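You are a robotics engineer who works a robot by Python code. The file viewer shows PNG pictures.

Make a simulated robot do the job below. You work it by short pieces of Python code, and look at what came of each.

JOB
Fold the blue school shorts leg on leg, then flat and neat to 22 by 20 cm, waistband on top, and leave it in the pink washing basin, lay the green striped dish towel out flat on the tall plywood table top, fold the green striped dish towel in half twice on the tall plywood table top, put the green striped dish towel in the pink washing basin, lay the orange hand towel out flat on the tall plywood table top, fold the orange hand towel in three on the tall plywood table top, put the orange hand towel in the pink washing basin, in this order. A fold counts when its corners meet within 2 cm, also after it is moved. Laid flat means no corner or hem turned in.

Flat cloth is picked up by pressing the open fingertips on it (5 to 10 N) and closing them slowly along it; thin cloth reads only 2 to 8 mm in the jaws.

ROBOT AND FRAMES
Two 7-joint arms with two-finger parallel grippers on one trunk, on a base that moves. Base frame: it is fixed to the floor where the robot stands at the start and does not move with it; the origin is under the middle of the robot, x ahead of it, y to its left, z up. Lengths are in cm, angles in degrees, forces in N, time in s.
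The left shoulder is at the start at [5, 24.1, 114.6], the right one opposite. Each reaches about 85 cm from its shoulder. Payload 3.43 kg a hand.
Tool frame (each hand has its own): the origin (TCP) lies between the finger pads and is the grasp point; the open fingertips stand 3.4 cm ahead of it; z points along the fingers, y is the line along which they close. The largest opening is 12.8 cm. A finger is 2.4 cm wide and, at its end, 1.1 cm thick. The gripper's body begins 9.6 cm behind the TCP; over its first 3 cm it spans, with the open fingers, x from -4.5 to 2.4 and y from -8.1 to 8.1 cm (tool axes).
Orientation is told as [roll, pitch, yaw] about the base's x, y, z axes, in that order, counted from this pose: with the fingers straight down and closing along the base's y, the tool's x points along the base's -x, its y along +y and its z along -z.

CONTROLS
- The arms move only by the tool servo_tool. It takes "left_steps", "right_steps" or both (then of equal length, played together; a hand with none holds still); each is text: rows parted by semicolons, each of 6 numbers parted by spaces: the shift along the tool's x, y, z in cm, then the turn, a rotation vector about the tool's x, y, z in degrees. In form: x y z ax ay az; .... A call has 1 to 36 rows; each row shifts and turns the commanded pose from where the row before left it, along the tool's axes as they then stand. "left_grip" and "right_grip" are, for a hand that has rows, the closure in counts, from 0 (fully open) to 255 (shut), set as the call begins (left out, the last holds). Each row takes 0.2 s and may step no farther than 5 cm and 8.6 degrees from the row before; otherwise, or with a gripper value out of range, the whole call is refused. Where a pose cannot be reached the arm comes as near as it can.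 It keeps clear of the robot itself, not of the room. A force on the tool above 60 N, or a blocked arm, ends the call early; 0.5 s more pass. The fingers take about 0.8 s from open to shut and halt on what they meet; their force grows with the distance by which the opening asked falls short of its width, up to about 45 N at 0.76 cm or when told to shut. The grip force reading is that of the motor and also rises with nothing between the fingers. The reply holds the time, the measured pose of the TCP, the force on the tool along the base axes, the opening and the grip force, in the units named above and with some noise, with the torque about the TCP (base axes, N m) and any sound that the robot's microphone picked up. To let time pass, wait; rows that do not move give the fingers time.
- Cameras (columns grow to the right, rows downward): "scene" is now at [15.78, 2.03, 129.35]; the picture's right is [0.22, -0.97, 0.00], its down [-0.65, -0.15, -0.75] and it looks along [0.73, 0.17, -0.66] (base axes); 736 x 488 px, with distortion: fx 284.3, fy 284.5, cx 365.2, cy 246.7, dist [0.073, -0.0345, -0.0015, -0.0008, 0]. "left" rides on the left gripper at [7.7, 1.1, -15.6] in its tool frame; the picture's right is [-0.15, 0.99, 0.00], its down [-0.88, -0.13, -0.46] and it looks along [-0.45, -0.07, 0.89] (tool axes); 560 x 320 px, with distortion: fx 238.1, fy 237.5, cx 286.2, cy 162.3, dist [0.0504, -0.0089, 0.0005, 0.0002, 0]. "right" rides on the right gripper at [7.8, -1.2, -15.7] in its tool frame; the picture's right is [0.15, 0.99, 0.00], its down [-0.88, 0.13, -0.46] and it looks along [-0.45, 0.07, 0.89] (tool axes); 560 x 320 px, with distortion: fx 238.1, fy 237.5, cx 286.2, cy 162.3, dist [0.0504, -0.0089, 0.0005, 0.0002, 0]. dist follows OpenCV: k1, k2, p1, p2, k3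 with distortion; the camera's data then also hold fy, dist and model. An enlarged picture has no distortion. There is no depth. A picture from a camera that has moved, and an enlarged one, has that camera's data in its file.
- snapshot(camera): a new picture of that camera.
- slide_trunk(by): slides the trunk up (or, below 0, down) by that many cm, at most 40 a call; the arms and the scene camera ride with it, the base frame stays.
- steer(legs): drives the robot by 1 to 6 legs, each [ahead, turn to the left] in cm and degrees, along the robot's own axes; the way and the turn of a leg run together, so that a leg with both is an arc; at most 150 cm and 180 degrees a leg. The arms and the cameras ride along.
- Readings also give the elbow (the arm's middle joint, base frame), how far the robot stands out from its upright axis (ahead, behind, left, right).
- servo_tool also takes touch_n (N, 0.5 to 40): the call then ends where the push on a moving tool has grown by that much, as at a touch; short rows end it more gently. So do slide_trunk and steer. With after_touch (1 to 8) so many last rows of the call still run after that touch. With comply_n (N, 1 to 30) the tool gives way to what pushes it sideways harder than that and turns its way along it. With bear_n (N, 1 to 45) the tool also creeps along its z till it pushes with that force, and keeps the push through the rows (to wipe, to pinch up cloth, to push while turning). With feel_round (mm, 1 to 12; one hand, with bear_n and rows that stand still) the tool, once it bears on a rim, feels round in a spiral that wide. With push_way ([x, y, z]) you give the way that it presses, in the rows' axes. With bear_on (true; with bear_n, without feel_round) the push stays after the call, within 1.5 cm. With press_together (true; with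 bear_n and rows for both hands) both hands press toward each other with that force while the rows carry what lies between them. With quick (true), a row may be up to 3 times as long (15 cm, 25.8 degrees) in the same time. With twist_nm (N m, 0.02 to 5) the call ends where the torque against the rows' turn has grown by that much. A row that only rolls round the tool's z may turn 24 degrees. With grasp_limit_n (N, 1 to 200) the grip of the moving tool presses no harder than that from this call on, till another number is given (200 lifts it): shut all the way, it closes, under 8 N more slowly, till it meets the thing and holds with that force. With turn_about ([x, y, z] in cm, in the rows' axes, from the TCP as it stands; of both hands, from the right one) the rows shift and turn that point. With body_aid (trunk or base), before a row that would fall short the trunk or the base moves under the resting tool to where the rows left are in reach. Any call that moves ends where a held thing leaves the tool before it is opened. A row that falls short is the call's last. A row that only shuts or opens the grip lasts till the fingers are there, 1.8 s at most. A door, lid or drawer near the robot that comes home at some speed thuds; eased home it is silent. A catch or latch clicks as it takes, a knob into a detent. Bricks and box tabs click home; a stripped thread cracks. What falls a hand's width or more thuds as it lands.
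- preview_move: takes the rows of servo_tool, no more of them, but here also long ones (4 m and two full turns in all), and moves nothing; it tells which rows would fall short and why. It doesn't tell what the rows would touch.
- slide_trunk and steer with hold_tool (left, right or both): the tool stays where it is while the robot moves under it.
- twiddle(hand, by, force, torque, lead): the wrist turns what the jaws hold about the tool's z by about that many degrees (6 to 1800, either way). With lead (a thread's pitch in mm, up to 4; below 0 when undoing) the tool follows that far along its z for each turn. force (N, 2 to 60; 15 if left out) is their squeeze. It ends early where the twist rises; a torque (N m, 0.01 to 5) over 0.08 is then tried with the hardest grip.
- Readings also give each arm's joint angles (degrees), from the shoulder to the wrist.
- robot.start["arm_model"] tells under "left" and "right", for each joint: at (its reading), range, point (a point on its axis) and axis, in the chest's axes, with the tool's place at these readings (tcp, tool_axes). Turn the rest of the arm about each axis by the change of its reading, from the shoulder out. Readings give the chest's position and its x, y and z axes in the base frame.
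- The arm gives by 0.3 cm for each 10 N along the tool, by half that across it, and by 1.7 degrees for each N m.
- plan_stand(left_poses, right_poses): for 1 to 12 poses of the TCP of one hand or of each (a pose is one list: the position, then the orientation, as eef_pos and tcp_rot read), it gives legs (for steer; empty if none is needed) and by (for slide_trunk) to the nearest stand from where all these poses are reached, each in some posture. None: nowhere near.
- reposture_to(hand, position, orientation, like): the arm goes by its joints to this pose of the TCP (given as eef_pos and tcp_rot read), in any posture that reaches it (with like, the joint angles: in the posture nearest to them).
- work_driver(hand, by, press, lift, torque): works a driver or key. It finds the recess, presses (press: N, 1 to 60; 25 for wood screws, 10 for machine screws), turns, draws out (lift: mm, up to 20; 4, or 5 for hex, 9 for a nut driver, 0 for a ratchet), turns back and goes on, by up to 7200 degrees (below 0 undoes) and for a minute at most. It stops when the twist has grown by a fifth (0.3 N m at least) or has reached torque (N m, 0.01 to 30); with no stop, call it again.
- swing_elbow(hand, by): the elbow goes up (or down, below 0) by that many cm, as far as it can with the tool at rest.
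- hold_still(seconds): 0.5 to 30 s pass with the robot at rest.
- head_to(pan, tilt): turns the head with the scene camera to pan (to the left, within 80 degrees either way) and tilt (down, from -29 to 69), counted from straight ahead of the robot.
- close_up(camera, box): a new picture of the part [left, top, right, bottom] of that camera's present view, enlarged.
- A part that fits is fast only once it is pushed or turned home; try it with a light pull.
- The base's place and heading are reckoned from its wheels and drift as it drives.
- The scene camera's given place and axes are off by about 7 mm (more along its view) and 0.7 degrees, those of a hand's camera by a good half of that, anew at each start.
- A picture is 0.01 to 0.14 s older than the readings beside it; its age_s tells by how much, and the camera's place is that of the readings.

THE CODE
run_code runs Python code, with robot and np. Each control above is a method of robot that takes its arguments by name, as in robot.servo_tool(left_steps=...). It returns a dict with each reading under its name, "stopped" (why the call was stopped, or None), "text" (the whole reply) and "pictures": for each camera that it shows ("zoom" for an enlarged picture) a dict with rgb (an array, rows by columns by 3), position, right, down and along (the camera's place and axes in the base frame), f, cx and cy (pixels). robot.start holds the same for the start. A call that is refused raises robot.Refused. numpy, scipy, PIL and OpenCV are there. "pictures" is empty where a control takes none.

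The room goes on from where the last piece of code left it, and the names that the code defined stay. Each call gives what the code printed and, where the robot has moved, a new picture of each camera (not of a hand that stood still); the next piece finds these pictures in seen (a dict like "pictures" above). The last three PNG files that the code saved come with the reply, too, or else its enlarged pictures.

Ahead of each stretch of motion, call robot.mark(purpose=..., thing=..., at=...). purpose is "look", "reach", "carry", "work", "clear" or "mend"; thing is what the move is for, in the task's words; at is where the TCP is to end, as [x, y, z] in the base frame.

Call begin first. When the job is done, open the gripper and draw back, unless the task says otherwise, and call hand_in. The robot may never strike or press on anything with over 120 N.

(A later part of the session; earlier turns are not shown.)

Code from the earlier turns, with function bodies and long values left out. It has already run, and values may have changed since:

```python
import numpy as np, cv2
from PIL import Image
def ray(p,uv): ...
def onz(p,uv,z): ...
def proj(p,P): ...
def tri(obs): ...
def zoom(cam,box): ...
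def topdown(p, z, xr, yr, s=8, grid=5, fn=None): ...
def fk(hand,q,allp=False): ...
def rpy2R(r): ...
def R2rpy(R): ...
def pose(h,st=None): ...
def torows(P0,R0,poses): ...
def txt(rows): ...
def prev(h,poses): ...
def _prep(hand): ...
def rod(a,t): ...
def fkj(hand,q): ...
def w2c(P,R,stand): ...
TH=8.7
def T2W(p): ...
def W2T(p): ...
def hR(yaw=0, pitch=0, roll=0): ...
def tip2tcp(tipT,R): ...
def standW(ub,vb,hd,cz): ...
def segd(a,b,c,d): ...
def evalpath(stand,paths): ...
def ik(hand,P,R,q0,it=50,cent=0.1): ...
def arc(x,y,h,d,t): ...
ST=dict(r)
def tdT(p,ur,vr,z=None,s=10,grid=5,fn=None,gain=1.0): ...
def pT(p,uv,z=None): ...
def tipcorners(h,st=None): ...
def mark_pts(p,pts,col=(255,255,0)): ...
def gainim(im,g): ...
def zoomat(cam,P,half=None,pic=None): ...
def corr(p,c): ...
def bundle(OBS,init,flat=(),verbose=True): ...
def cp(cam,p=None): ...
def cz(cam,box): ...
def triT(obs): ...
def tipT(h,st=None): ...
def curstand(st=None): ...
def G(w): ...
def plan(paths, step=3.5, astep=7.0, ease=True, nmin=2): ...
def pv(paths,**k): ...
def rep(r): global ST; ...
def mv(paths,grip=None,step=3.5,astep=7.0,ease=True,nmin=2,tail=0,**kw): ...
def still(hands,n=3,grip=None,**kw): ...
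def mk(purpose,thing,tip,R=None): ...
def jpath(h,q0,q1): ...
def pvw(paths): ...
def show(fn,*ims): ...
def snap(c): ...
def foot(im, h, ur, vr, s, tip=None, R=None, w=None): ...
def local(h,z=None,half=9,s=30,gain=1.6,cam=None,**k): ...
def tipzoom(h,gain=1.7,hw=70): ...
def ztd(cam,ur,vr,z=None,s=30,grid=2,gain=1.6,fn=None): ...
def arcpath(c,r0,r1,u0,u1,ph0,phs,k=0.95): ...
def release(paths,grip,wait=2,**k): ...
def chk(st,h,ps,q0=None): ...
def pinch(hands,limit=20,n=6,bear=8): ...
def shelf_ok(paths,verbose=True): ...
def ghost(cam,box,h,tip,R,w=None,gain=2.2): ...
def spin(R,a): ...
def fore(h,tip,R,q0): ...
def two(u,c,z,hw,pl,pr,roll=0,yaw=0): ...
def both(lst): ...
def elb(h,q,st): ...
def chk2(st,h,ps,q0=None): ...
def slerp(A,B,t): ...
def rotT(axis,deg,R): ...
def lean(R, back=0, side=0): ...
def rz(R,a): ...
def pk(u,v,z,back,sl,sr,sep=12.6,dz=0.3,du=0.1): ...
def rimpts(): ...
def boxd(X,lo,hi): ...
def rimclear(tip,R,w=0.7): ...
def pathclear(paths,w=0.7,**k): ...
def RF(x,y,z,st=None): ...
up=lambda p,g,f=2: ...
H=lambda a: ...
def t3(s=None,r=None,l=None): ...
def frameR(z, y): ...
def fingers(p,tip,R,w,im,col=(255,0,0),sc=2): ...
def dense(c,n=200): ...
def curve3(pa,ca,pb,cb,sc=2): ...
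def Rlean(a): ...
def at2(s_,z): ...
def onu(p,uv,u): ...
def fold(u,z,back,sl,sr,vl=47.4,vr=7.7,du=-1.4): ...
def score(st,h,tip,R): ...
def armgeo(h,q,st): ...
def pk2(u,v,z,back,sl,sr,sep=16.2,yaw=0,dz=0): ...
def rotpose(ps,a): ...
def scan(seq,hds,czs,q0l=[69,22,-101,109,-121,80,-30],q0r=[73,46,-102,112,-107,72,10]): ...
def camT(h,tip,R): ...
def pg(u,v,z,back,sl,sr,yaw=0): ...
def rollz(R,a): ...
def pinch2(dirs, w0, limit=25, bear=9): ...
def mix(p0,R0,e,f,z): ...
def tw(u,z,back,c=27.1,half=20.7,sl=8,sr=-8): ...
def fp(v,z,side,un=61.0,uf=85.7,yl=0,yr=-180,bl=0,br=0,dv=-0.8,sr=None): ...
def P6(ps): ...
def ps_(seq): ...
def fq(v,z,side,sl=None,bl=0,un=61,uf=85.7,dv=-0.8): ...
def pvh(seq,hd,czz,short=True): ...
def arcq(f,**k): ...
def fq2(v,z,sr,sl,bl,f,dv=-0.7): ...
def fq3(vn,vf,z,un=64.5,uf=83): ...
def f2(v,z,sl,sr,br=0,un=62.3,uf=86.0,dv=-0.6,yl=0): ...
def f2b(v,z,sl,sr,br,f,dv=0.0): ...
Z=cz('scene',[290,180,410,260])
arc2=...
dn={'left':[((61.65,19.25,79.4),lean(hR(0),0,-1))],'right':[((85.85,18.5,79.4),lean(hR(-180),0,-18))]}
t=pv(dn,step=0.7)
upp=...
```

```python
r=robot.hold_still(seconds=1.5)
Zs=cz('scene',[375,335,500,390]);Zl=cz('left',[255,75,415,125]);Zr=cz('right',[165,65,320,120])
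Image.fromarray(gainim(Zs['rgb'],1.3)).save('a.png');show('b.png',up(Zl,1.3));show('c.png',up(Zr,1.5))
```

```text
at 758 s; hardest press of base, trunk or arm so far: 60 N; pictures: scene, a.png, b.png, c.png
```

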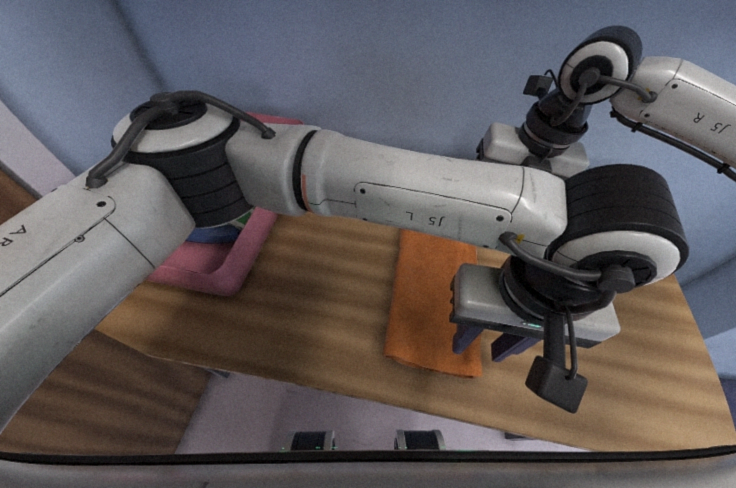

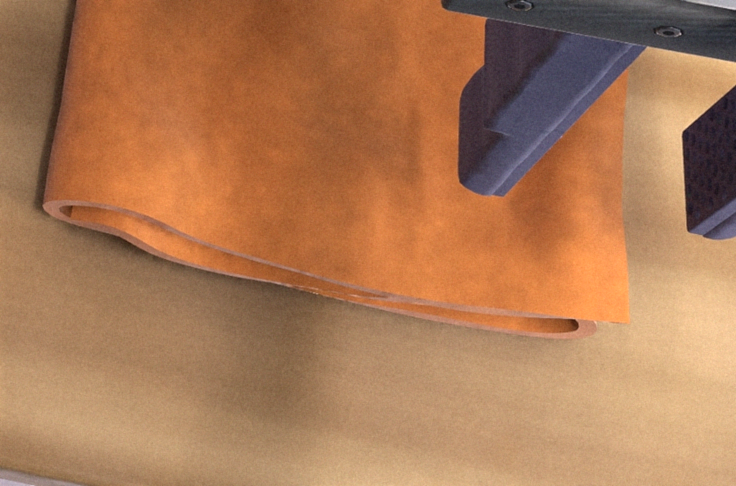

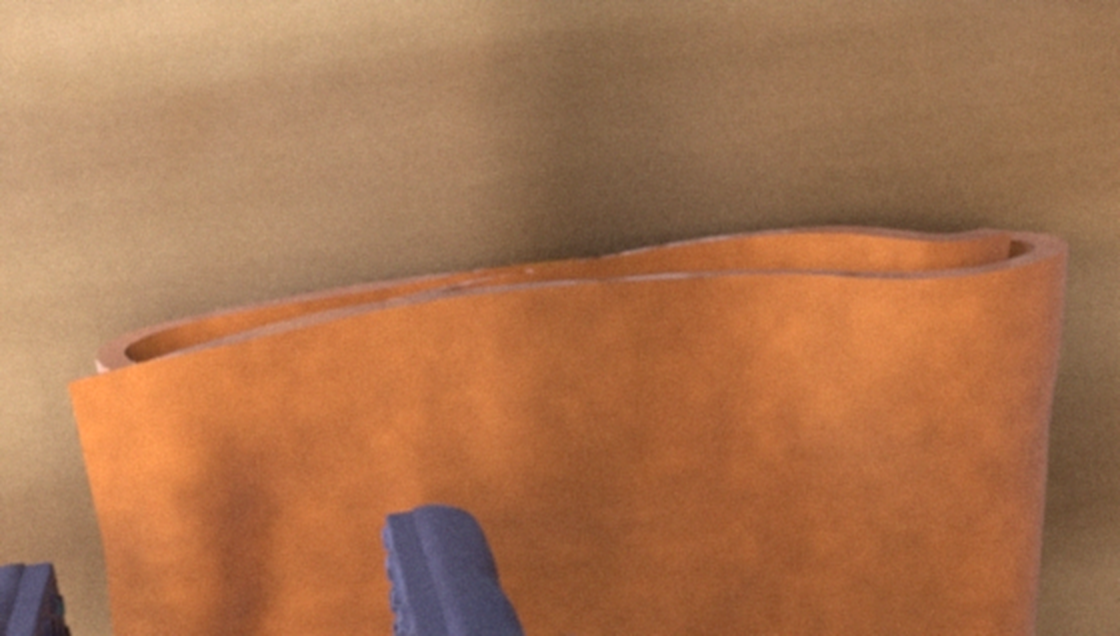

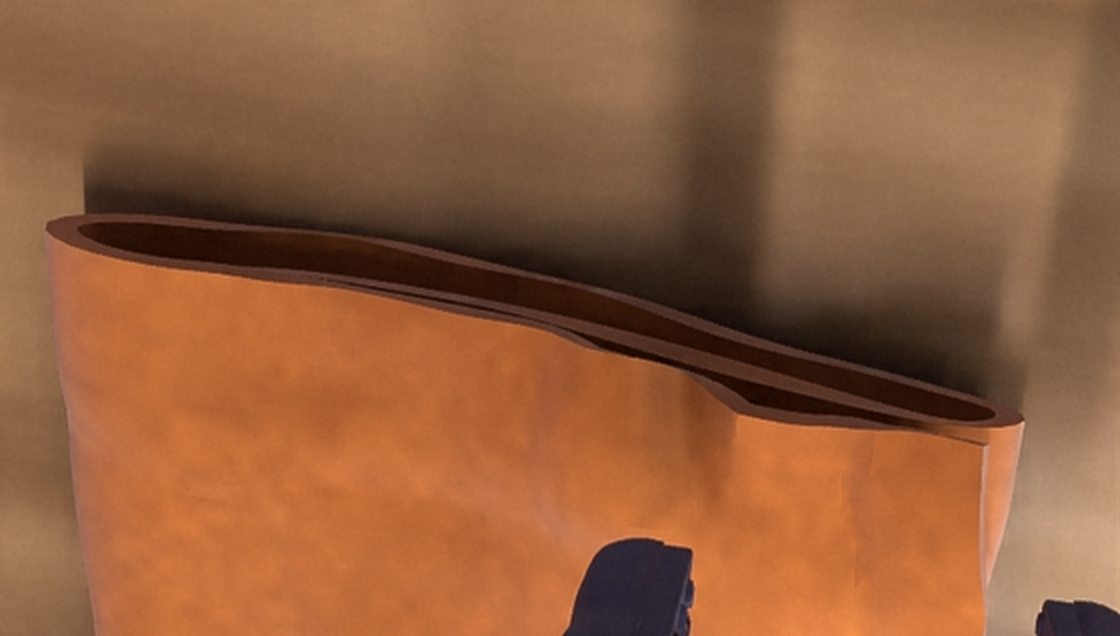

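```python
c_=triT([(Zs,(628,322)),(Zl,(35,191.5))]);a_=triT([(Zs,(597,329)),(Zl,(48.5,183.5))]);print(c_,a_,np.linalg.norm(c_[0]-a_[0]))
print(triT([(Zs,(43,206)),(Zl,(533,122))]),triT([(Zs,(73,207)),(Zl,(505,121))]))
def pq(v,z,sl,sr,bl=0,br=0,un=63.3,sep=20.2,yaw=0,dv=0.2):
    c,s_=np.cos(np.radians(yaw)),np.sin(np.radians(yaw))
    return ((un,v,z),rz(lean(hR(0),bl,sl),yaw)),((un+sep*c,v+dv+sep*s_,z),rz(lean(hR(-180),br,sr),yaw))
for hd in (2,-2,-5):
    print('pick',hd,pvh([pq(17.8,80,-12,-12),pq(17.8,76.3,-12,-12),pq(19.5,76.3,-12,-12),pq(22,84,-8,-8),pq(30,92,0,0)],hd,111.7))
for hd in (40,48,55):
  for czz in (112,120):
    for yaw,v0 in ((0,78),(-8,79.4)):
        seq=[rotpose(pq(30,92,0,0)[0],hd+3),rotpose(pq(30,92,0,0)[1],hd+3)]
        seq=[tuple(seq)]+[pq(v0,100,-25,-42,8,10,un=74,yaw=yaw),pq(v0,93,-25,-42,8,10,un=74,yaw=yaw),pq(v0-7,89.5,-25,-35,8,10,un=74,yaw=yaw),pq(v0-11.5,83,-25,-28,8,10,un=74,yaw=yaw)]
        print('lay',hd,czz,yaw,pvh(seq,hd,czz))
```

```text
(array([59.74, 16.69, 79.27]), array([0.02, 0.02])) (array([59.93, 16.87, 77.5 ]), array([0.04, 0.04])) 1.7892456511055113
(array([60.31, 31.32, 77.18]), array([0.06, 0.06])) (array([60.29, 30.52, 77.2 ]), array([0.08, 0.08]))
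pick 2 left hand would fall short: row 1, 2 (row 1: the arm would meet the robot's body; short by 1.6 cm and 5.0 degrees
pick -2 every row is in reach
pick -5 every row is in reach
lay 40 112 0 every row is in reach
lay 40 112 -8 every row is in reach
lay 40 120 0 every row is in reach
lay 40 120 -8 every row is in reach
lay 48 112 0 every row is in reach
lay 48 112 -8 left hand would fall short: row 2, 3 (row 2: joint 7 at its end (1 is at the shoulder); short by 2.2 cm and 4.0 degrees
lay 48 120 0 every row is in reach
lay 48 120 -8 left hand would fall short: row 2 (row 2: joint 7 at its end (1 is at the shoulder); short by 0.4 cm and 1.0 degrees
lay 55 112 0 left hand would fall short: row 2, 3 (row 2: joint 7 at its end (1 is at the shoulder); short by 2.0 cm and 4.0 degrees
lay 55 112 -8 left hand would fall short: row 2, 3, 4 (row 2: joint 7 at its end (1 is at the shoulder); short by 4.1 cm and 8.0 degrees
lay 55 120 0 left hand would fall short: row 5 (row 5: the arm would meet the robot's body; short by 4.8 cm and 0.0 degrees; the last pose is in reach with the trunk moved by -10.0 cm
lay 55 120 -8 left hand would fall short: row 2, 3 (row 2: joint 7 at its end (1 is at the shoulder); short by 2.4 cm and 5.0 degrees
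at 758 s; hardest press of base, trunk or arm so far: 60 N; pictures: scene
```

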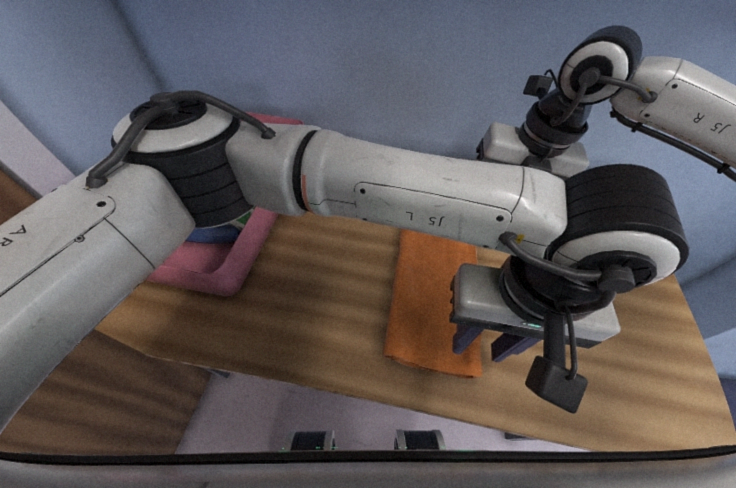

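```python
print(onu(Zr,(494,222.5),87.4),onu(Zr,(512,210),87.4),onu(Zr,(494,222.5),87.2))
mk('work','orange hand towel',(61.2,15.3,77.2),hR(0))
h0=curstand()[2]-TH
r=rep(robot.steer(legs=[[0,-3-h0]],hold_tool='both'))
pp={'left':[((61.2,15.2,80.2),hR(0))],'right':[((86.0,15.5,80.2),hR(-180))]}
print(pv({h:pp[h]+[((pp[h][0][0][0],pp[h][0][0][1],76.8),pp[h][0][1])] for h in pp}))
Image.fromarray(ztd('right',(80,92),(11,38),z=77.6,s=40,gain=1.4)).save('a.png')
Image.fromarray(ztd('left',(55,67),(11,38),z=77.6,s=40,gain=1.4)).save('b.png')
```

```text
[87.4 17.1 79.7] [87.4 16.7 77.9] [87.2 17.1 78.9]
t=761.2 stop=None
  L tip [62.01 18.54 83.37] w=4.03 gf=0.0 F=[-2.2  0.6 -1.4] q=[ 84  -2 -88 105 -95  93 -71]
  R tip [85.43 17.76 83.47] w=4.00 gf=0.0 F=[-1.3 -3.   0.9] q=[ 82  25 -80  81 -94  89  52]
  * hardest press of base, trunk or arm so far: 60 N
  * stops so far: 2
4 rows: every row is in reach
at 761 s; hardest press of base, trunk or arm so far: 60 N; pictures: scene, a.png, b.png
```

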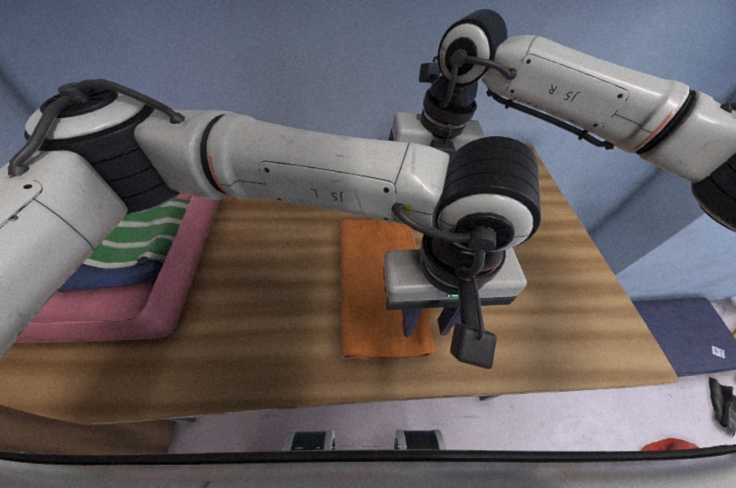

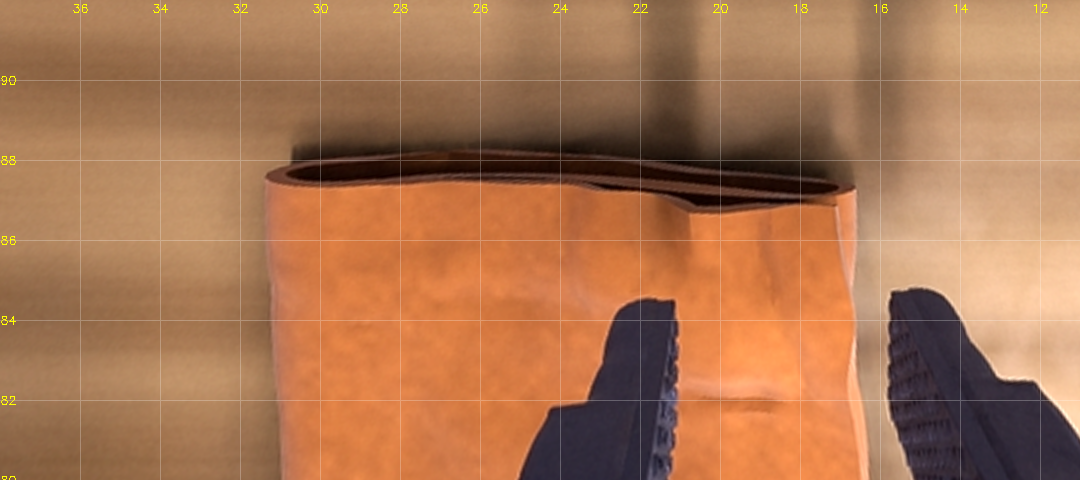

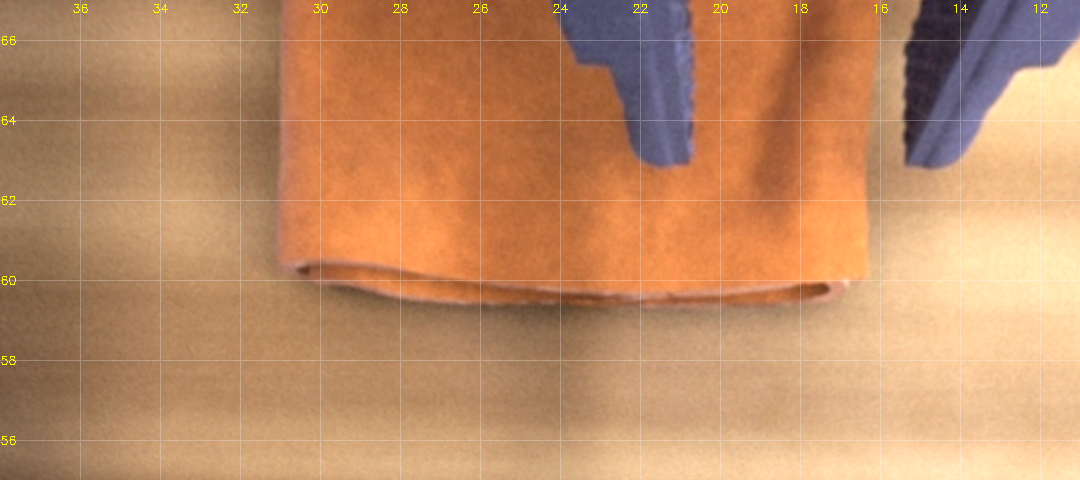

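```python
r=mv({'left':[((61.0,15.3,80.0),hR(0))],'right':[((86.1,15.6,80.0),hR(-180))]},step=2.2)
r=mv({'left':[((61.0,14.9,78.3),hR(0)),((61.0,14.9,76.6),hR(0))],'right':[((86.1,15.2,78.3),hR(-180)),((86.1,15.2,76.6),hR(-180))]},step=0.6,touch_n=5)
r=still(['left','right'],n=3,bear_n=6)
hl,hr=pq(17.7,81.3,-12,-12)
mk('reach','orange hand towel',*pq(17.7,76.6,-12,-12)[0])
r=mv({'left':[((61.0,14.9,80.3),hR(0)),hl],'right':[((86.1,15.2,80.3),hR(-180)),hr]},step=2,astep=6)
Zs=cz('scene',[335,325,450,375]);Zl=cz('left',[255,65,415,140]);Zr=cz('right',[165,55,320,130])
Image.fromarray(gainim(Zs['rgb'],1.3)).save('a.png');show('b.png',gainim(Zl['rgb'],1.3),gainim(Zr['rgb'],1.5))
show('c.png',local('left',z=77.5,half=6,s=45,gain=1.3),local('right',z=77.5,half=6,s=45,gain=1.3))
```

```text
t=762.4 stop=None
  L tip [60.95 15.33 80.04] w=4.03 gf=0.1 F=[-0.1  1.5  0.7] q=[ 82  -9 -92  98 -98  90 -70]
  R tip [86.11 15.59 79.98] w=4.00 gf=0.1 F=[ 0.1 -2.   2.1] q=[ 81  21 -85  77 -99  90  52]
  * left joints allow a turn about the tool's z of: [100.0, -250.0]
  * right joints allow a turn about the tool's z of: [120.0, -220.0]
  * hardest press of base, trunk or arm so far: 60 N
  * stops so far: 2
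t=764.6 stop=stopped in row 7 (left hand): the force on the tool changed by as much as was asked; the commanded pose now lies on the row's line, as far along as the tool got
  L tip [61.13 14.87 77.  ] w=4.03 gf=0.0 F=[-0.8  3.1  2.7] q=[  79  -10  -96   96 -101   88  -70]
  R tip [86.05 15.28 77.1 ] w=4.00 gf=0.1 F=[ 0.5 -2.4  3.1] q=[  78   21  -86   75 -100   88   50]
  * left joints allow a turn about the tool's z of: [100.0, -250.0]
  * right joints allow a turn about the tool's z of: [120.0, -220.0]
  * hardest press of base, trunk or arm so far: 60 N
  * stops so far: 2
  * stopped in row 7 (left hand): the force on the tool changed by as much as was asked; the commanded pose now lies on the row's line, as far along as the tool got
t=765.6 stop=None
  L tip [61.13 14.88 76.91] w=4.03 gf=0.0 F=[-1.   2.8  4.7] q=[  79  -10  -96   96 -101   88  -70]
  R tip [86.06 15.25 76.94] w=4.00 gf=0.3 F=[ 1.1 -1.3  5.4] q=[  78   21  -86   75 -100   87   50]
  * left joints allow a turn about the tool's z of: [100.0, -250.0]
  * right joints allow a turn about the tool's z of: [120.0, -220.0]
  * hardest press of base, trunk or arm so far: 60 N
  * stops so far: 2
t=767.0 stop=None
  L tip [63.21 17.68 81.13] w=4.03 gf=0.1 F=[-1.4  1.2 -0.3] q=[ 85 -13 -93  88 -92  99 -75]
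  R tip [83.53 17.93 81.13] w=4.00 gf=0.1 F=[-1.6 -1.9  0.1] q=[ 78  29 -79  87 -94  84  54]
  * left joints allow a turn about the tool's z of: [90.0, -250.0]
  * right joints allow a turn about the tool's z of: [120.0, -220.0]
  * hardest press of base, trunk or arm so far: 60 N
  * stops so far: 2
at 767 s; hardest press of base, trunk or arm so far: 60 N; pictures: scene, right, left, a.png, b.png, c.png
```

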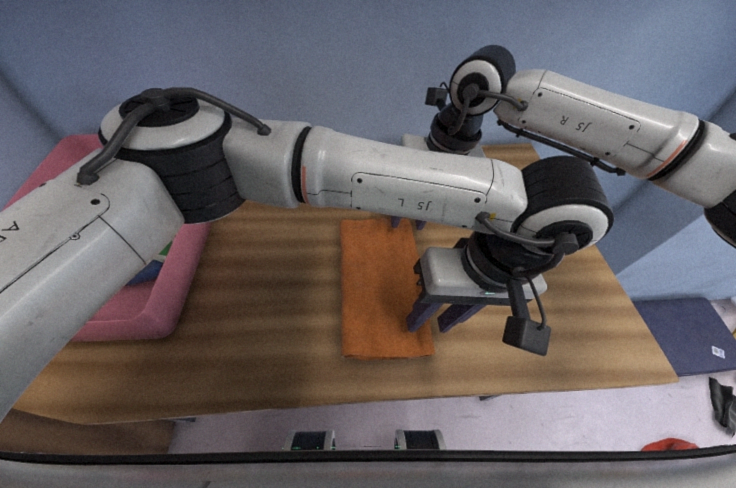

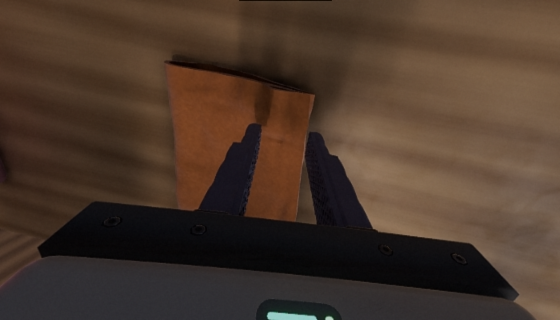

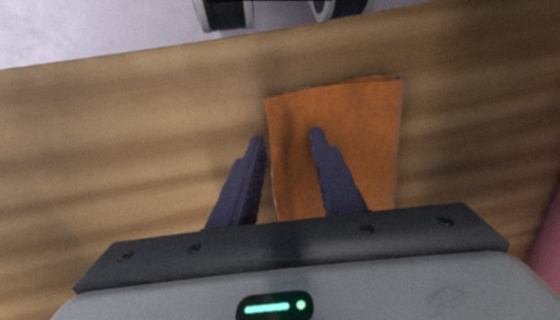

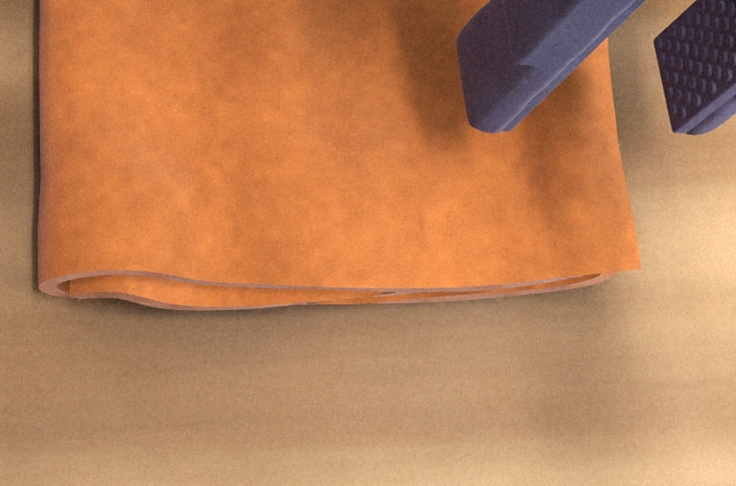

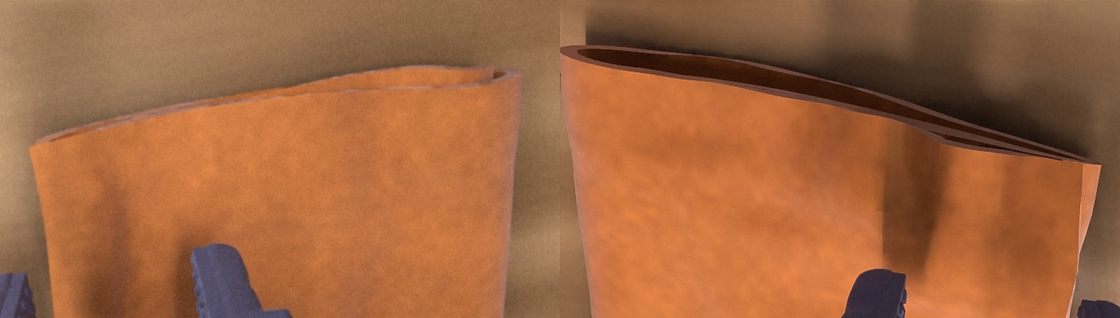

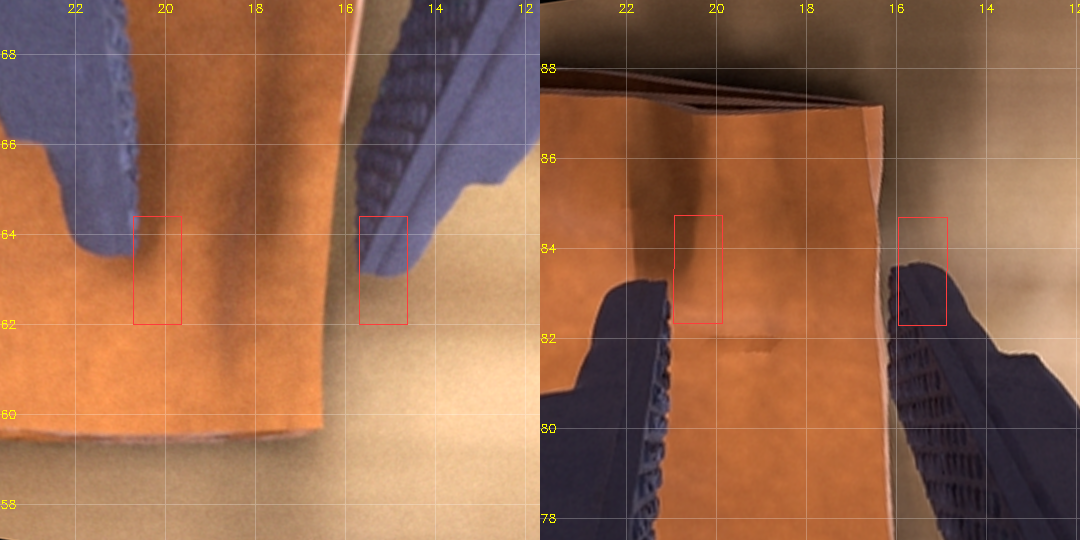

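```python
c_=triT([(Zs,(640,270)),(Zl,(31,147))]);a_=triT([(Zs,(611,274)),(Zl,(35,142))]);print(c_,a_,np.linalg.norm(c_[0]-a_[0]))
r=robot.hold_still(seconds=1.0)
gl,gr=pq(17.7,76.1,-12,-12,dv=0.05)
r=mv(both([pq(17.7,78.6,-12,-12,dv=0.05)]),step=1.5)
r=mv({'left':[gl],'right':[gr]},step=0.6,touch_n=6)
show('a.png',tipzoom('left',1.3),tipzoom('right',1.3))
```

```text
(array([59.53, 16.51, 78.46]), array([0.02, 0.02])) (array([59.84, 16.79, 76.67]), array([0.05, 0.05])) 1.8380968418448391
t=769.0 stop=None
  L tip [63.34 17.71 78.52] w=4.03 gf=0.1 F=[-1.2  1.3 -0.4] q=[ 83 -14 -96  86 -94  97 -76]
  R tip [83.47 17.66 78.61] w=4.00 gf=0.1 F=[-0.9 -3.9  0.5] q=[ 75  29 -80  86 -96  82  52]
  * left joints allow a turn about the tool's z of: [90.0, -250.0]
  * right joints allow a turn about the tool's z of: [120.0, -220.0]
  * hardest press of base, trunk or arm so far: 60 N
  * stops so far: 2
t=770.7 stop=stopped in row 6 (left hand): the force on the tool changed by as much as was asked; the commanded pose now lies on the row's line, as far along as the tool got
  L tip [63.35 17.75 76.73] w=4.03 gf=0.0 F=[-0.7 -0.1  2.2] q=[ 81 -14 -98  86 -95  95 -76]
  R tip [83.49 17.72 76.71] w=4.00 gf=0.1 F=[-2.1 -2.6  2.4] q=[ 74  28 -81  85 -97  80  51]
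  * left joints allow a turn about the tool's z of: [90.0, -250.0]
  * right joints allow a turn about the tool's z of: [120.0, -220.0]
  * hardest press of base, trunk or arm so far: 60 N
  * stops so far: 2
  * stopped in row 6 (left hand): the force on the tool changed by as much as was asked; the commanded pose now lies on the row's line, as far along as the tool got
at 771 s; hardest press of base, trunk or arm so far: 60 N; pictures: scene, right, left, a.png
```

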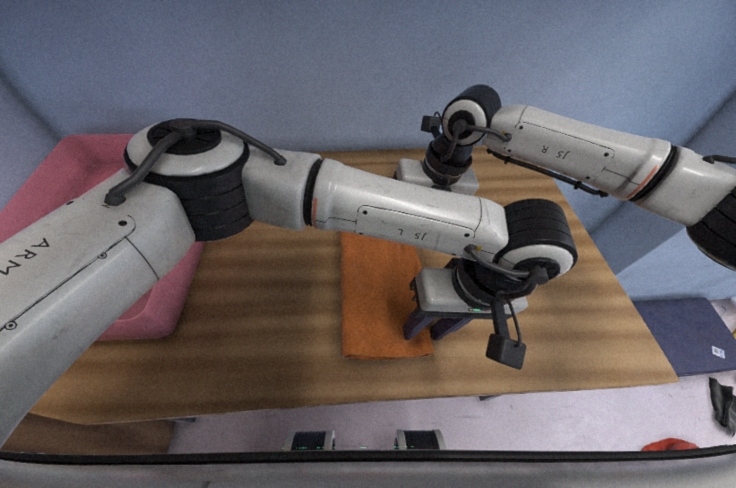

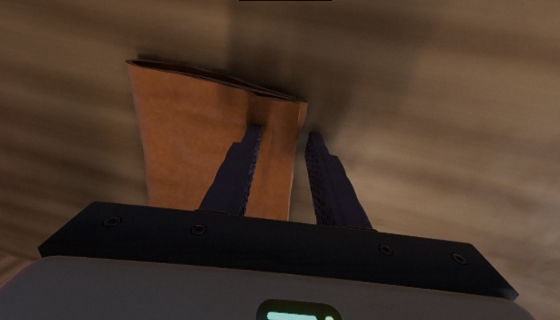

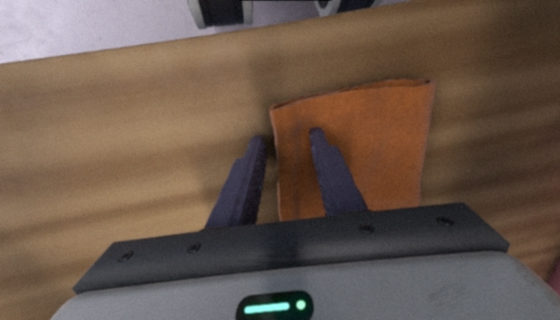

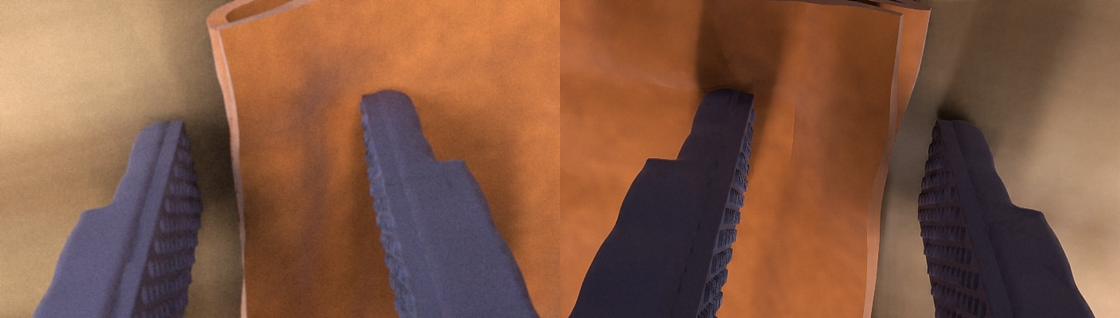

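```python
r=pinch2({'left':1,'right':-1},3.4,limit=20,bear=8)
r=still(['left','right'],n=2,grip={'left':0,'right':0},grasp_limit_n=22) if max(ST['left_width'],ST['right_width'])>1.5 else r
show('a.png',tipzoom('left',1.3),tipzoom('right',1.3))
Zs=cz('scene',[335,300,460,375]);Image.fromarray(gainim(Zs['rgb'],1.3)).save('b.png')
```

```text
t=771.5 stop=None
  L tip [63.35 17.75 76.68] w=4.03 gf=0.0 F=[ 0.4 -0.5  7.7] q=[ 81 -14 -98  86 -96  95 -76]
  R tip [83.5  17.72 76.65] w=4.00 gf=0.7 F=[-1.3 -5.4  7.6] q=[ 73  28 -81  84 -97  80  51]
  * left joints allow a turn about the tool's z of: [90.0, -250.0]
  * right joints allow a turn about the tool's z of: [120.0, -220.0]
  * hardest press of base, trunk or arm so far: 60 N
  * stops so far: 2
t=776.3 stop=None
  L tip [63.34 19.15 76.81] w=1.20 gf=8.7 F=[ 0.4 -2.1  7.7] q=[ 82 -12 -98  89 -96  95 -75]
  R tip [83.47 19.3  76.71] w=1.30 gf=5.4 F=[ 0.1 -6.2  6.6] q=[ 73  27 -81  84 -98  80  53]
  * left joints allow a turn about the tool's z of: [90.0, -250.0]
  * right joints allow a turn about the tool's z of: [120.0, -220.0]
  * hardest press of base, trunk or arm so far: 60 N
  * stops so far: 2
t=777.7 stop=None
  L tip [63.36 19.3  76.99] w=0.75 gf=24.7 F=[ 0.9  1.  11.3] q=[ 82 -11 -98  90 -95  95 -75]
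  R tip [83.43 19.41 76.87] w=0.80 gf=21.7 F=[-3.2 -2.6  8.7] q=[ 74  26 -81  84 -97  80  53]
  * left joints allow a turn about the tool's z of: [90.0, -250.0]
  * right joints allow a turn about the tool's z of: [120.0, -220.0]
  * hardest press of base, trunk or arm so far: 60 N
  * stops so far: 2
at 778 s; hardest press of base, trunk or arm so far: 60 N; pictures: scene, right, left, a.png, b.png
```

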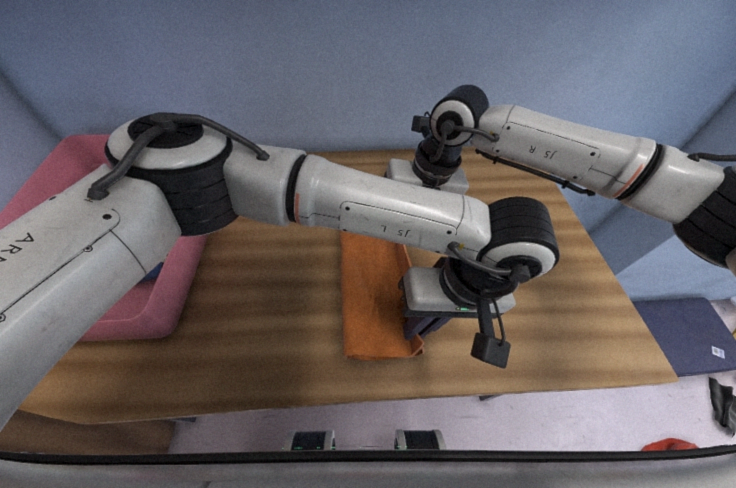

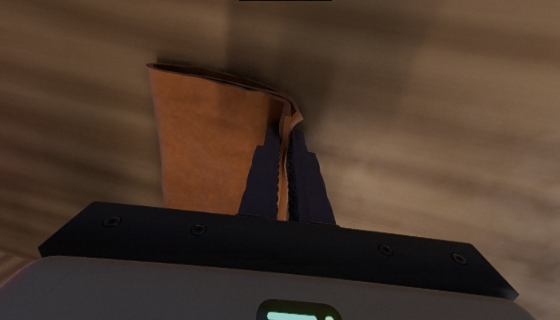

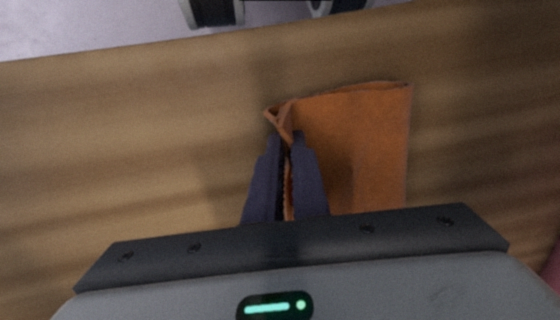

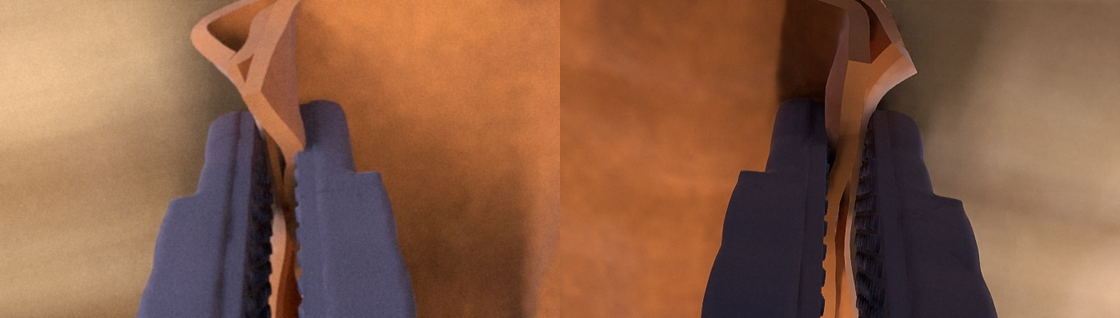

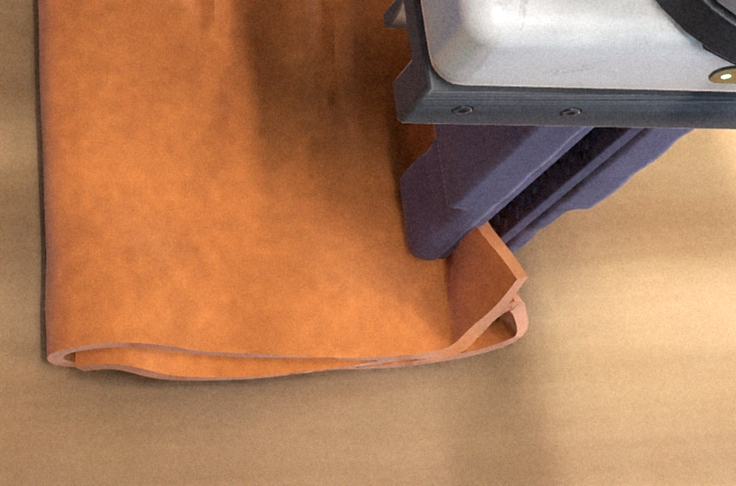

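```python
def pq(v,z,sl,sr,bl=0,br=0,un=63.35,sep=20.15,yaw=0,dv=0.1):
    c,s_=np.cos(np.radians(yaw)),np.sin(np.radians(yaw))
    return ((un,v,z),rz(lean(hR(0),bl,sl),yaw)),((un+sep*c-dv*s_,v+dv*c+sep*s_,z),rz(lean(hR(-180),br,sr),yaw))
peel=both([pq(20.2,80.5,-14,-14),pq(23.8,85.6,-12,-14),pq(28.5,88.6,-6,-10),pq(30,91.5,-4,-8)])
t=pv(peel,step=1.8);print(t)
mk('carry','orange hand towel',(74,67,83),lean(hR(0),5,-25))
if 'every row' in t:
    r=mv(peel,step=1.8)
    r=rep(robot.slide_trunk(by=8.3))
S=snap('scene');Image.fromarray(up(S,1.2)).save('a.png')
show('b.png',tipzoom('left',1.3,hw=100),tipzoom('right',1.3,hw=100))
```

```text
12 rows: every row is in reach
t=780.8 stop=None
  L tip [63.36 30.05 90.98] w=0.72 gf=17.9 F=[-0.2  2.3 -0.5] q=[ 96  16 -83 119 -79  99 -73]
  R tip [83.48 30.09 90.99] w=0.72 gf=17.0 F=[-2.4 -3.2 -1.9] q=[ 90   6 -78  72 -91  95  63]
  * left joints allow a turn about the tool's z of: [100.0, -310.0]
  * right joints allow a turn about the tool's z of: [110.0, -230.0]
  * hardest press of base, trunk or arm so far: 60 N
  * stops so far: 2
t=782.7 stop=None
  L tip [63.38 30.07 99.19] w=0.72 gf=17.5 F=[ 0.7  1.6 -0.8] q=[ 96  16 -83 119 -79  99 -73]
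  R tip [83.51 30.12 99.22] w=0.72 gf=17.0 F=[-0.5 -1.3  1.8] q=[ 90   6 -78  72 -91  95  63]
  * hardest press of base, trunk or arm so far: 60 N
  * stops so far: 2
at 783 s; hardest press of base, trunk or arm so far: 60 N; pictures: scene, right, left, a.png, b.png
```

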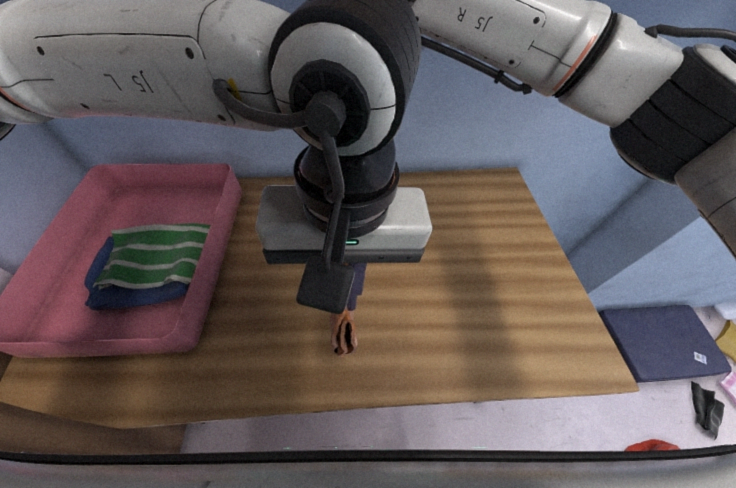

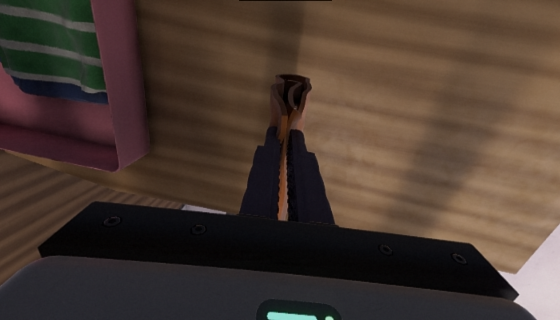

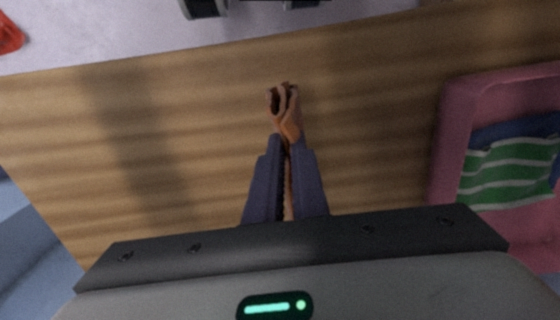

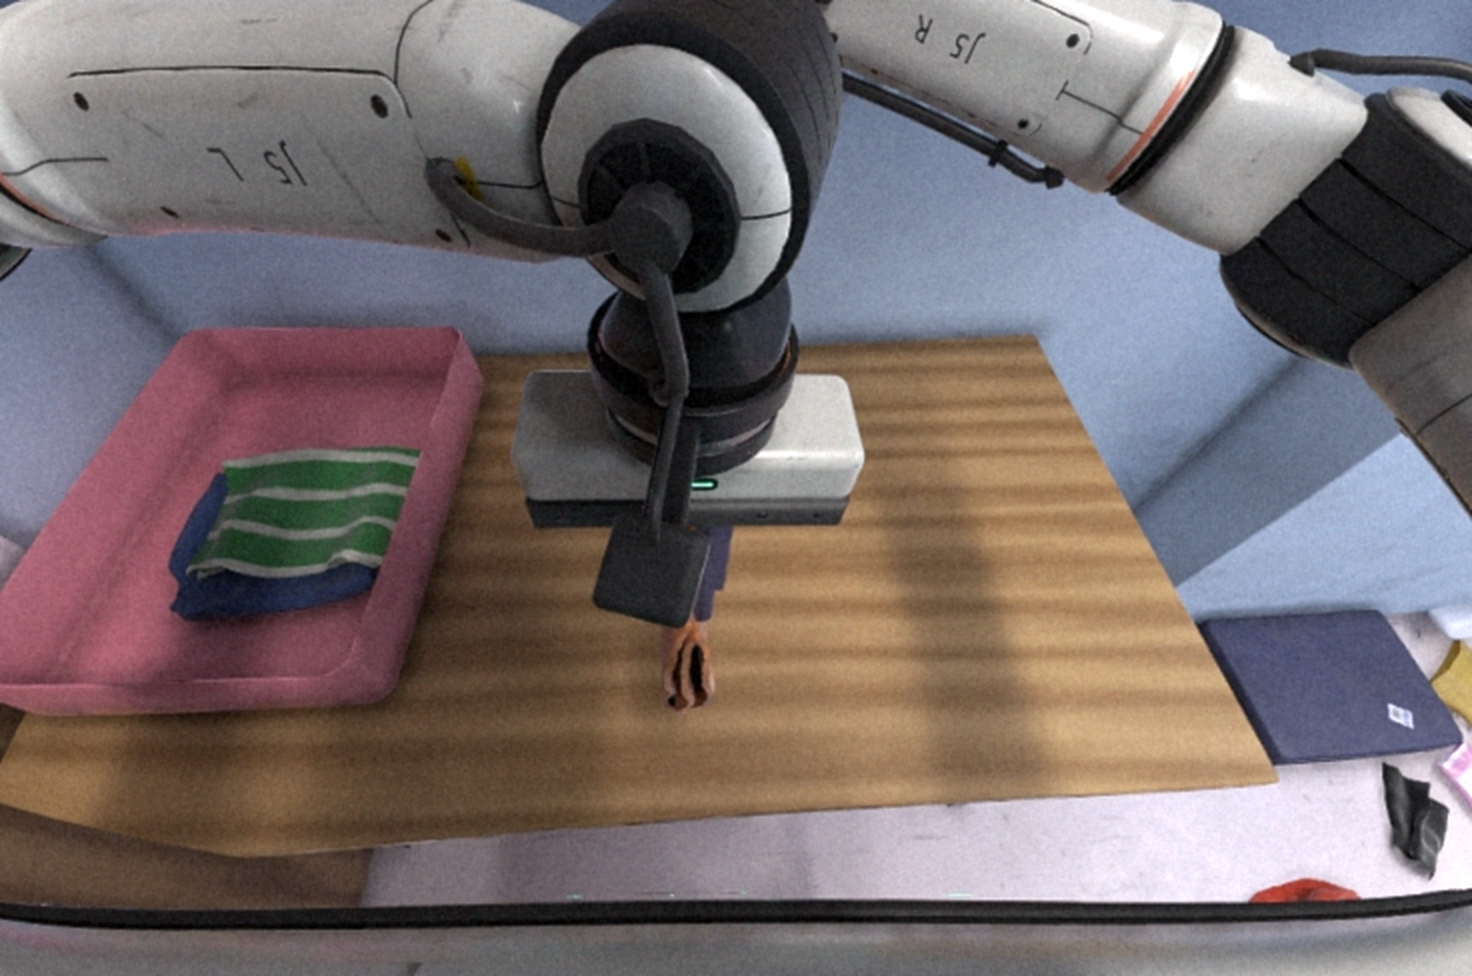

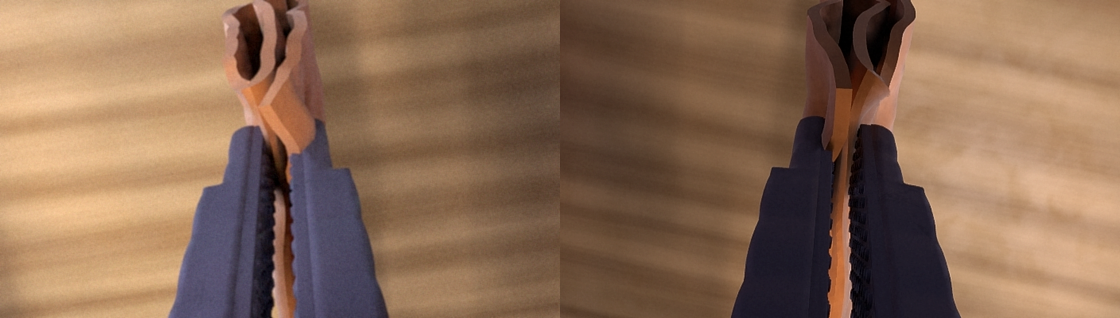

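```python
Image.fromarray(ztd('scene',(64,112),(56,94),z=79.5,s=18,gain=1.5)).save('a.png')
Zs=cz('scene',[305,290,385,365]);Image.fromarray(gainim(Zs['rgb'],1.4)).save('b.png')
print(curstand()[2]-TH,curstand()[3])
h0=curstand()[2]-TH
for hd in (38,42,46):
    for sl,sr,b in ((-15,-30,4),(-20,-36,4),(-20,-36,8),(-25,-42,5)):
        cur=[(tipT(h),pose(h)[1]) for h in ('left','right')]
        seq=[tuple(rotpose(c,hd-h0) for c in cur),pq(68,100,-12,-22,3,3,un=65,yaw=18)]+[pq(78,99,sl,sr,b,b,un=74),pq(78,92.5,sl,sr,b,b,un=74),pq(71,89.5,sl,-30,b,b,un=74),pq(66.5,83,-25,-28,b,b,un=74),pq(64.5,82,-25,-28,b,b,un=74)]
        print('lay',hd,sl,sr,b,pvh(seq,hd,120))
```

```text
-3.208333519602271 119.77
lay 38 -15 -30 4 right hand would fall short: row 2, 3, 4, 5 (row 2: the arm is stretched; short by 0.9 cm and 1.0 degrees
lay 38 -20 -36 4 right hand would fall short: row 2, 3, 4, 5 (row 2: the arm is stretched; short by 0.9 cm and 1.0 degrees
lay 38 -20 -36 8 right hand would fall short: row 2, 3, 4 (row 2: the arm is stretched; short by 0.9 cm and 1.0 degrees
lay 38 -25 -42 5 right hand would fall short: row 2, 3, 4 (row 2: the arm is stretched; short by 0.9 cm and 1.0 degrees
lay 42 -15 -30 4 right hand would fall short: row 3, 4, 5 (row 3: the arm is stretched; short by 6.7 cm and 12.0 degrees
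lay 42 -20 -36 4 right hand would fall short: row 3, 4 (row 3: the arm is stretched; short by 3.3 cm and 7.0 degrees
lay 42 -20 -36 8 right hand would fall short: row 4 (row 4: the arm is stretched; short by 1.0 cm and 0.0 degrees
lay 42 -25 -42 5 every row is in reach
lay 46 -15 -30 4 left hand would fall short: row 3, 4 (row 3: joint 7 at its end (1 is at the shoulder); short by 1.1 cm and 2.0 degrees | right hand would fall short: row 3, 4 (row 3: the arm is stretched; short by 2.2 cm and 4.0 degrees
lay 46 -20 -36 4 every row is in reach
lay 46 -20 -36 8 every row is in reach
lay 46 -25 -42 5 every row is in reach
at 783 s; hardest press of base, trunk or arm so far: 60 N; pictures: scene, a.png, b.png
```

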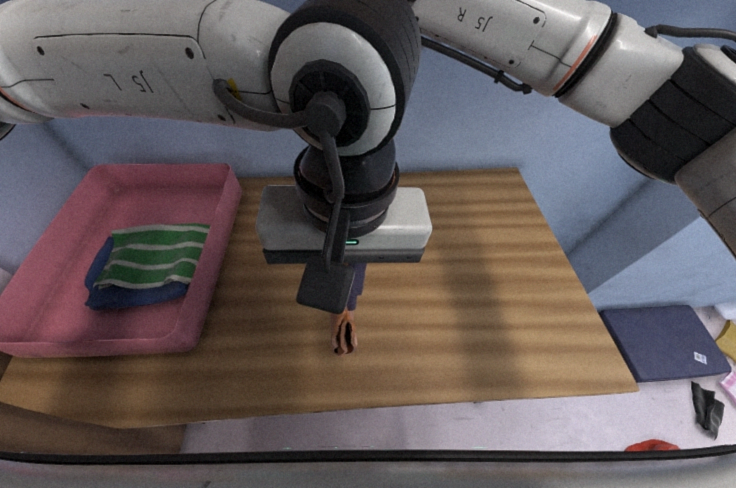

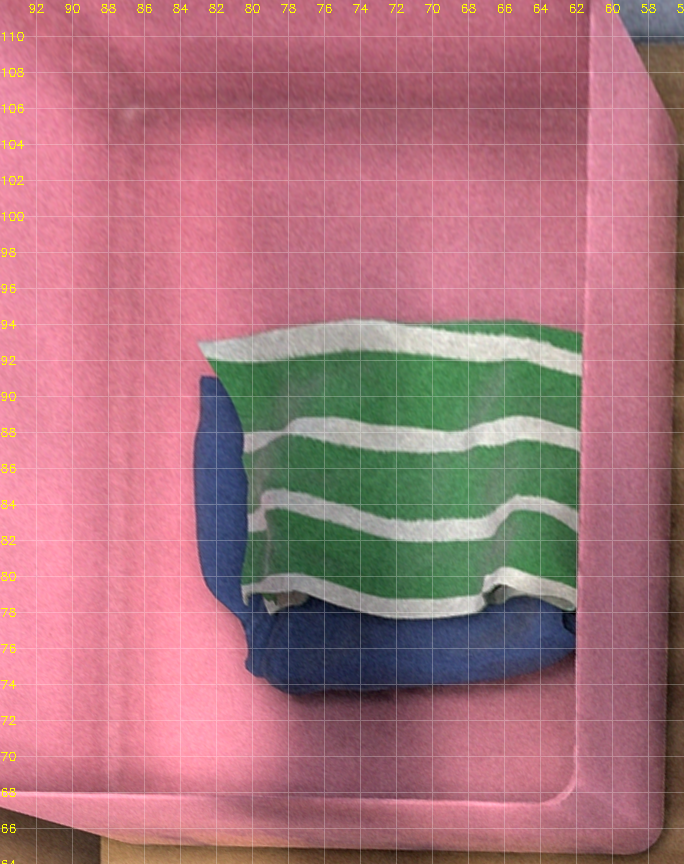

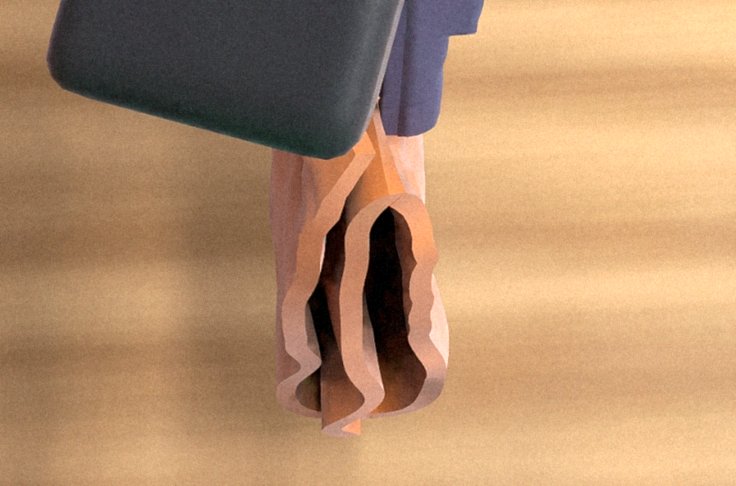

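```python
for h in ('left','right'):
    e=W2T(ST[h+'_elbow']);P,R=pose(h);w_=W2T(P-23.6*R[:,2])
    for nm,X in (('elbow',e),('wrist',w_)):
        Q=np.array([rotpose((X,np.eye(3)),a)[0] for a in range(0,50,3)])
        print(h,nm,X.round(1),'max u %.1f max v %.1f'%(Q[:,0].max(),Q[:,1].max()))
print(ST['text'][-420:])
```

```text
left elbow [ 70.4  57.3 123.3] max u 70.4 max v 75.3
left wrist [ 63.5  28.2 126.1] max u 63.5 max v 50.7
right elbow [ 68.1   1.2 120. ] max u 77.7 max v 36.0
right wrist [ 83.5  26.4 126. ] max u 83.5 max v 64.3
ngles: [89.7, 6.1, -77.6, 72.4, -90.6, 94.7, 63.0]
right_elbow: [67.1, 11.5, 120.0]
trunk travel left (down, up): [-37.0, 3.1]
robot x, y, heading: [28.76, 33.14, 5.5]
stands out: [60.0, 28.0, 36.0, 32.0]
chest position: [28.86, 33.45, 119.77]
chest axes: [[0.9954, 0.0957, -0.0002], [-0.0957, 0.9954, 0.0], [0.0002, 0.0, 1.0]]
head pan, tilt: [0.0, 56.0]
hardest press of base, trunk or arm so far: 60 N
stops so far: 2
at 783 s; hardest press of base, trunk or arm so far: 60 N; pictures: none, as the robot has not moved
```

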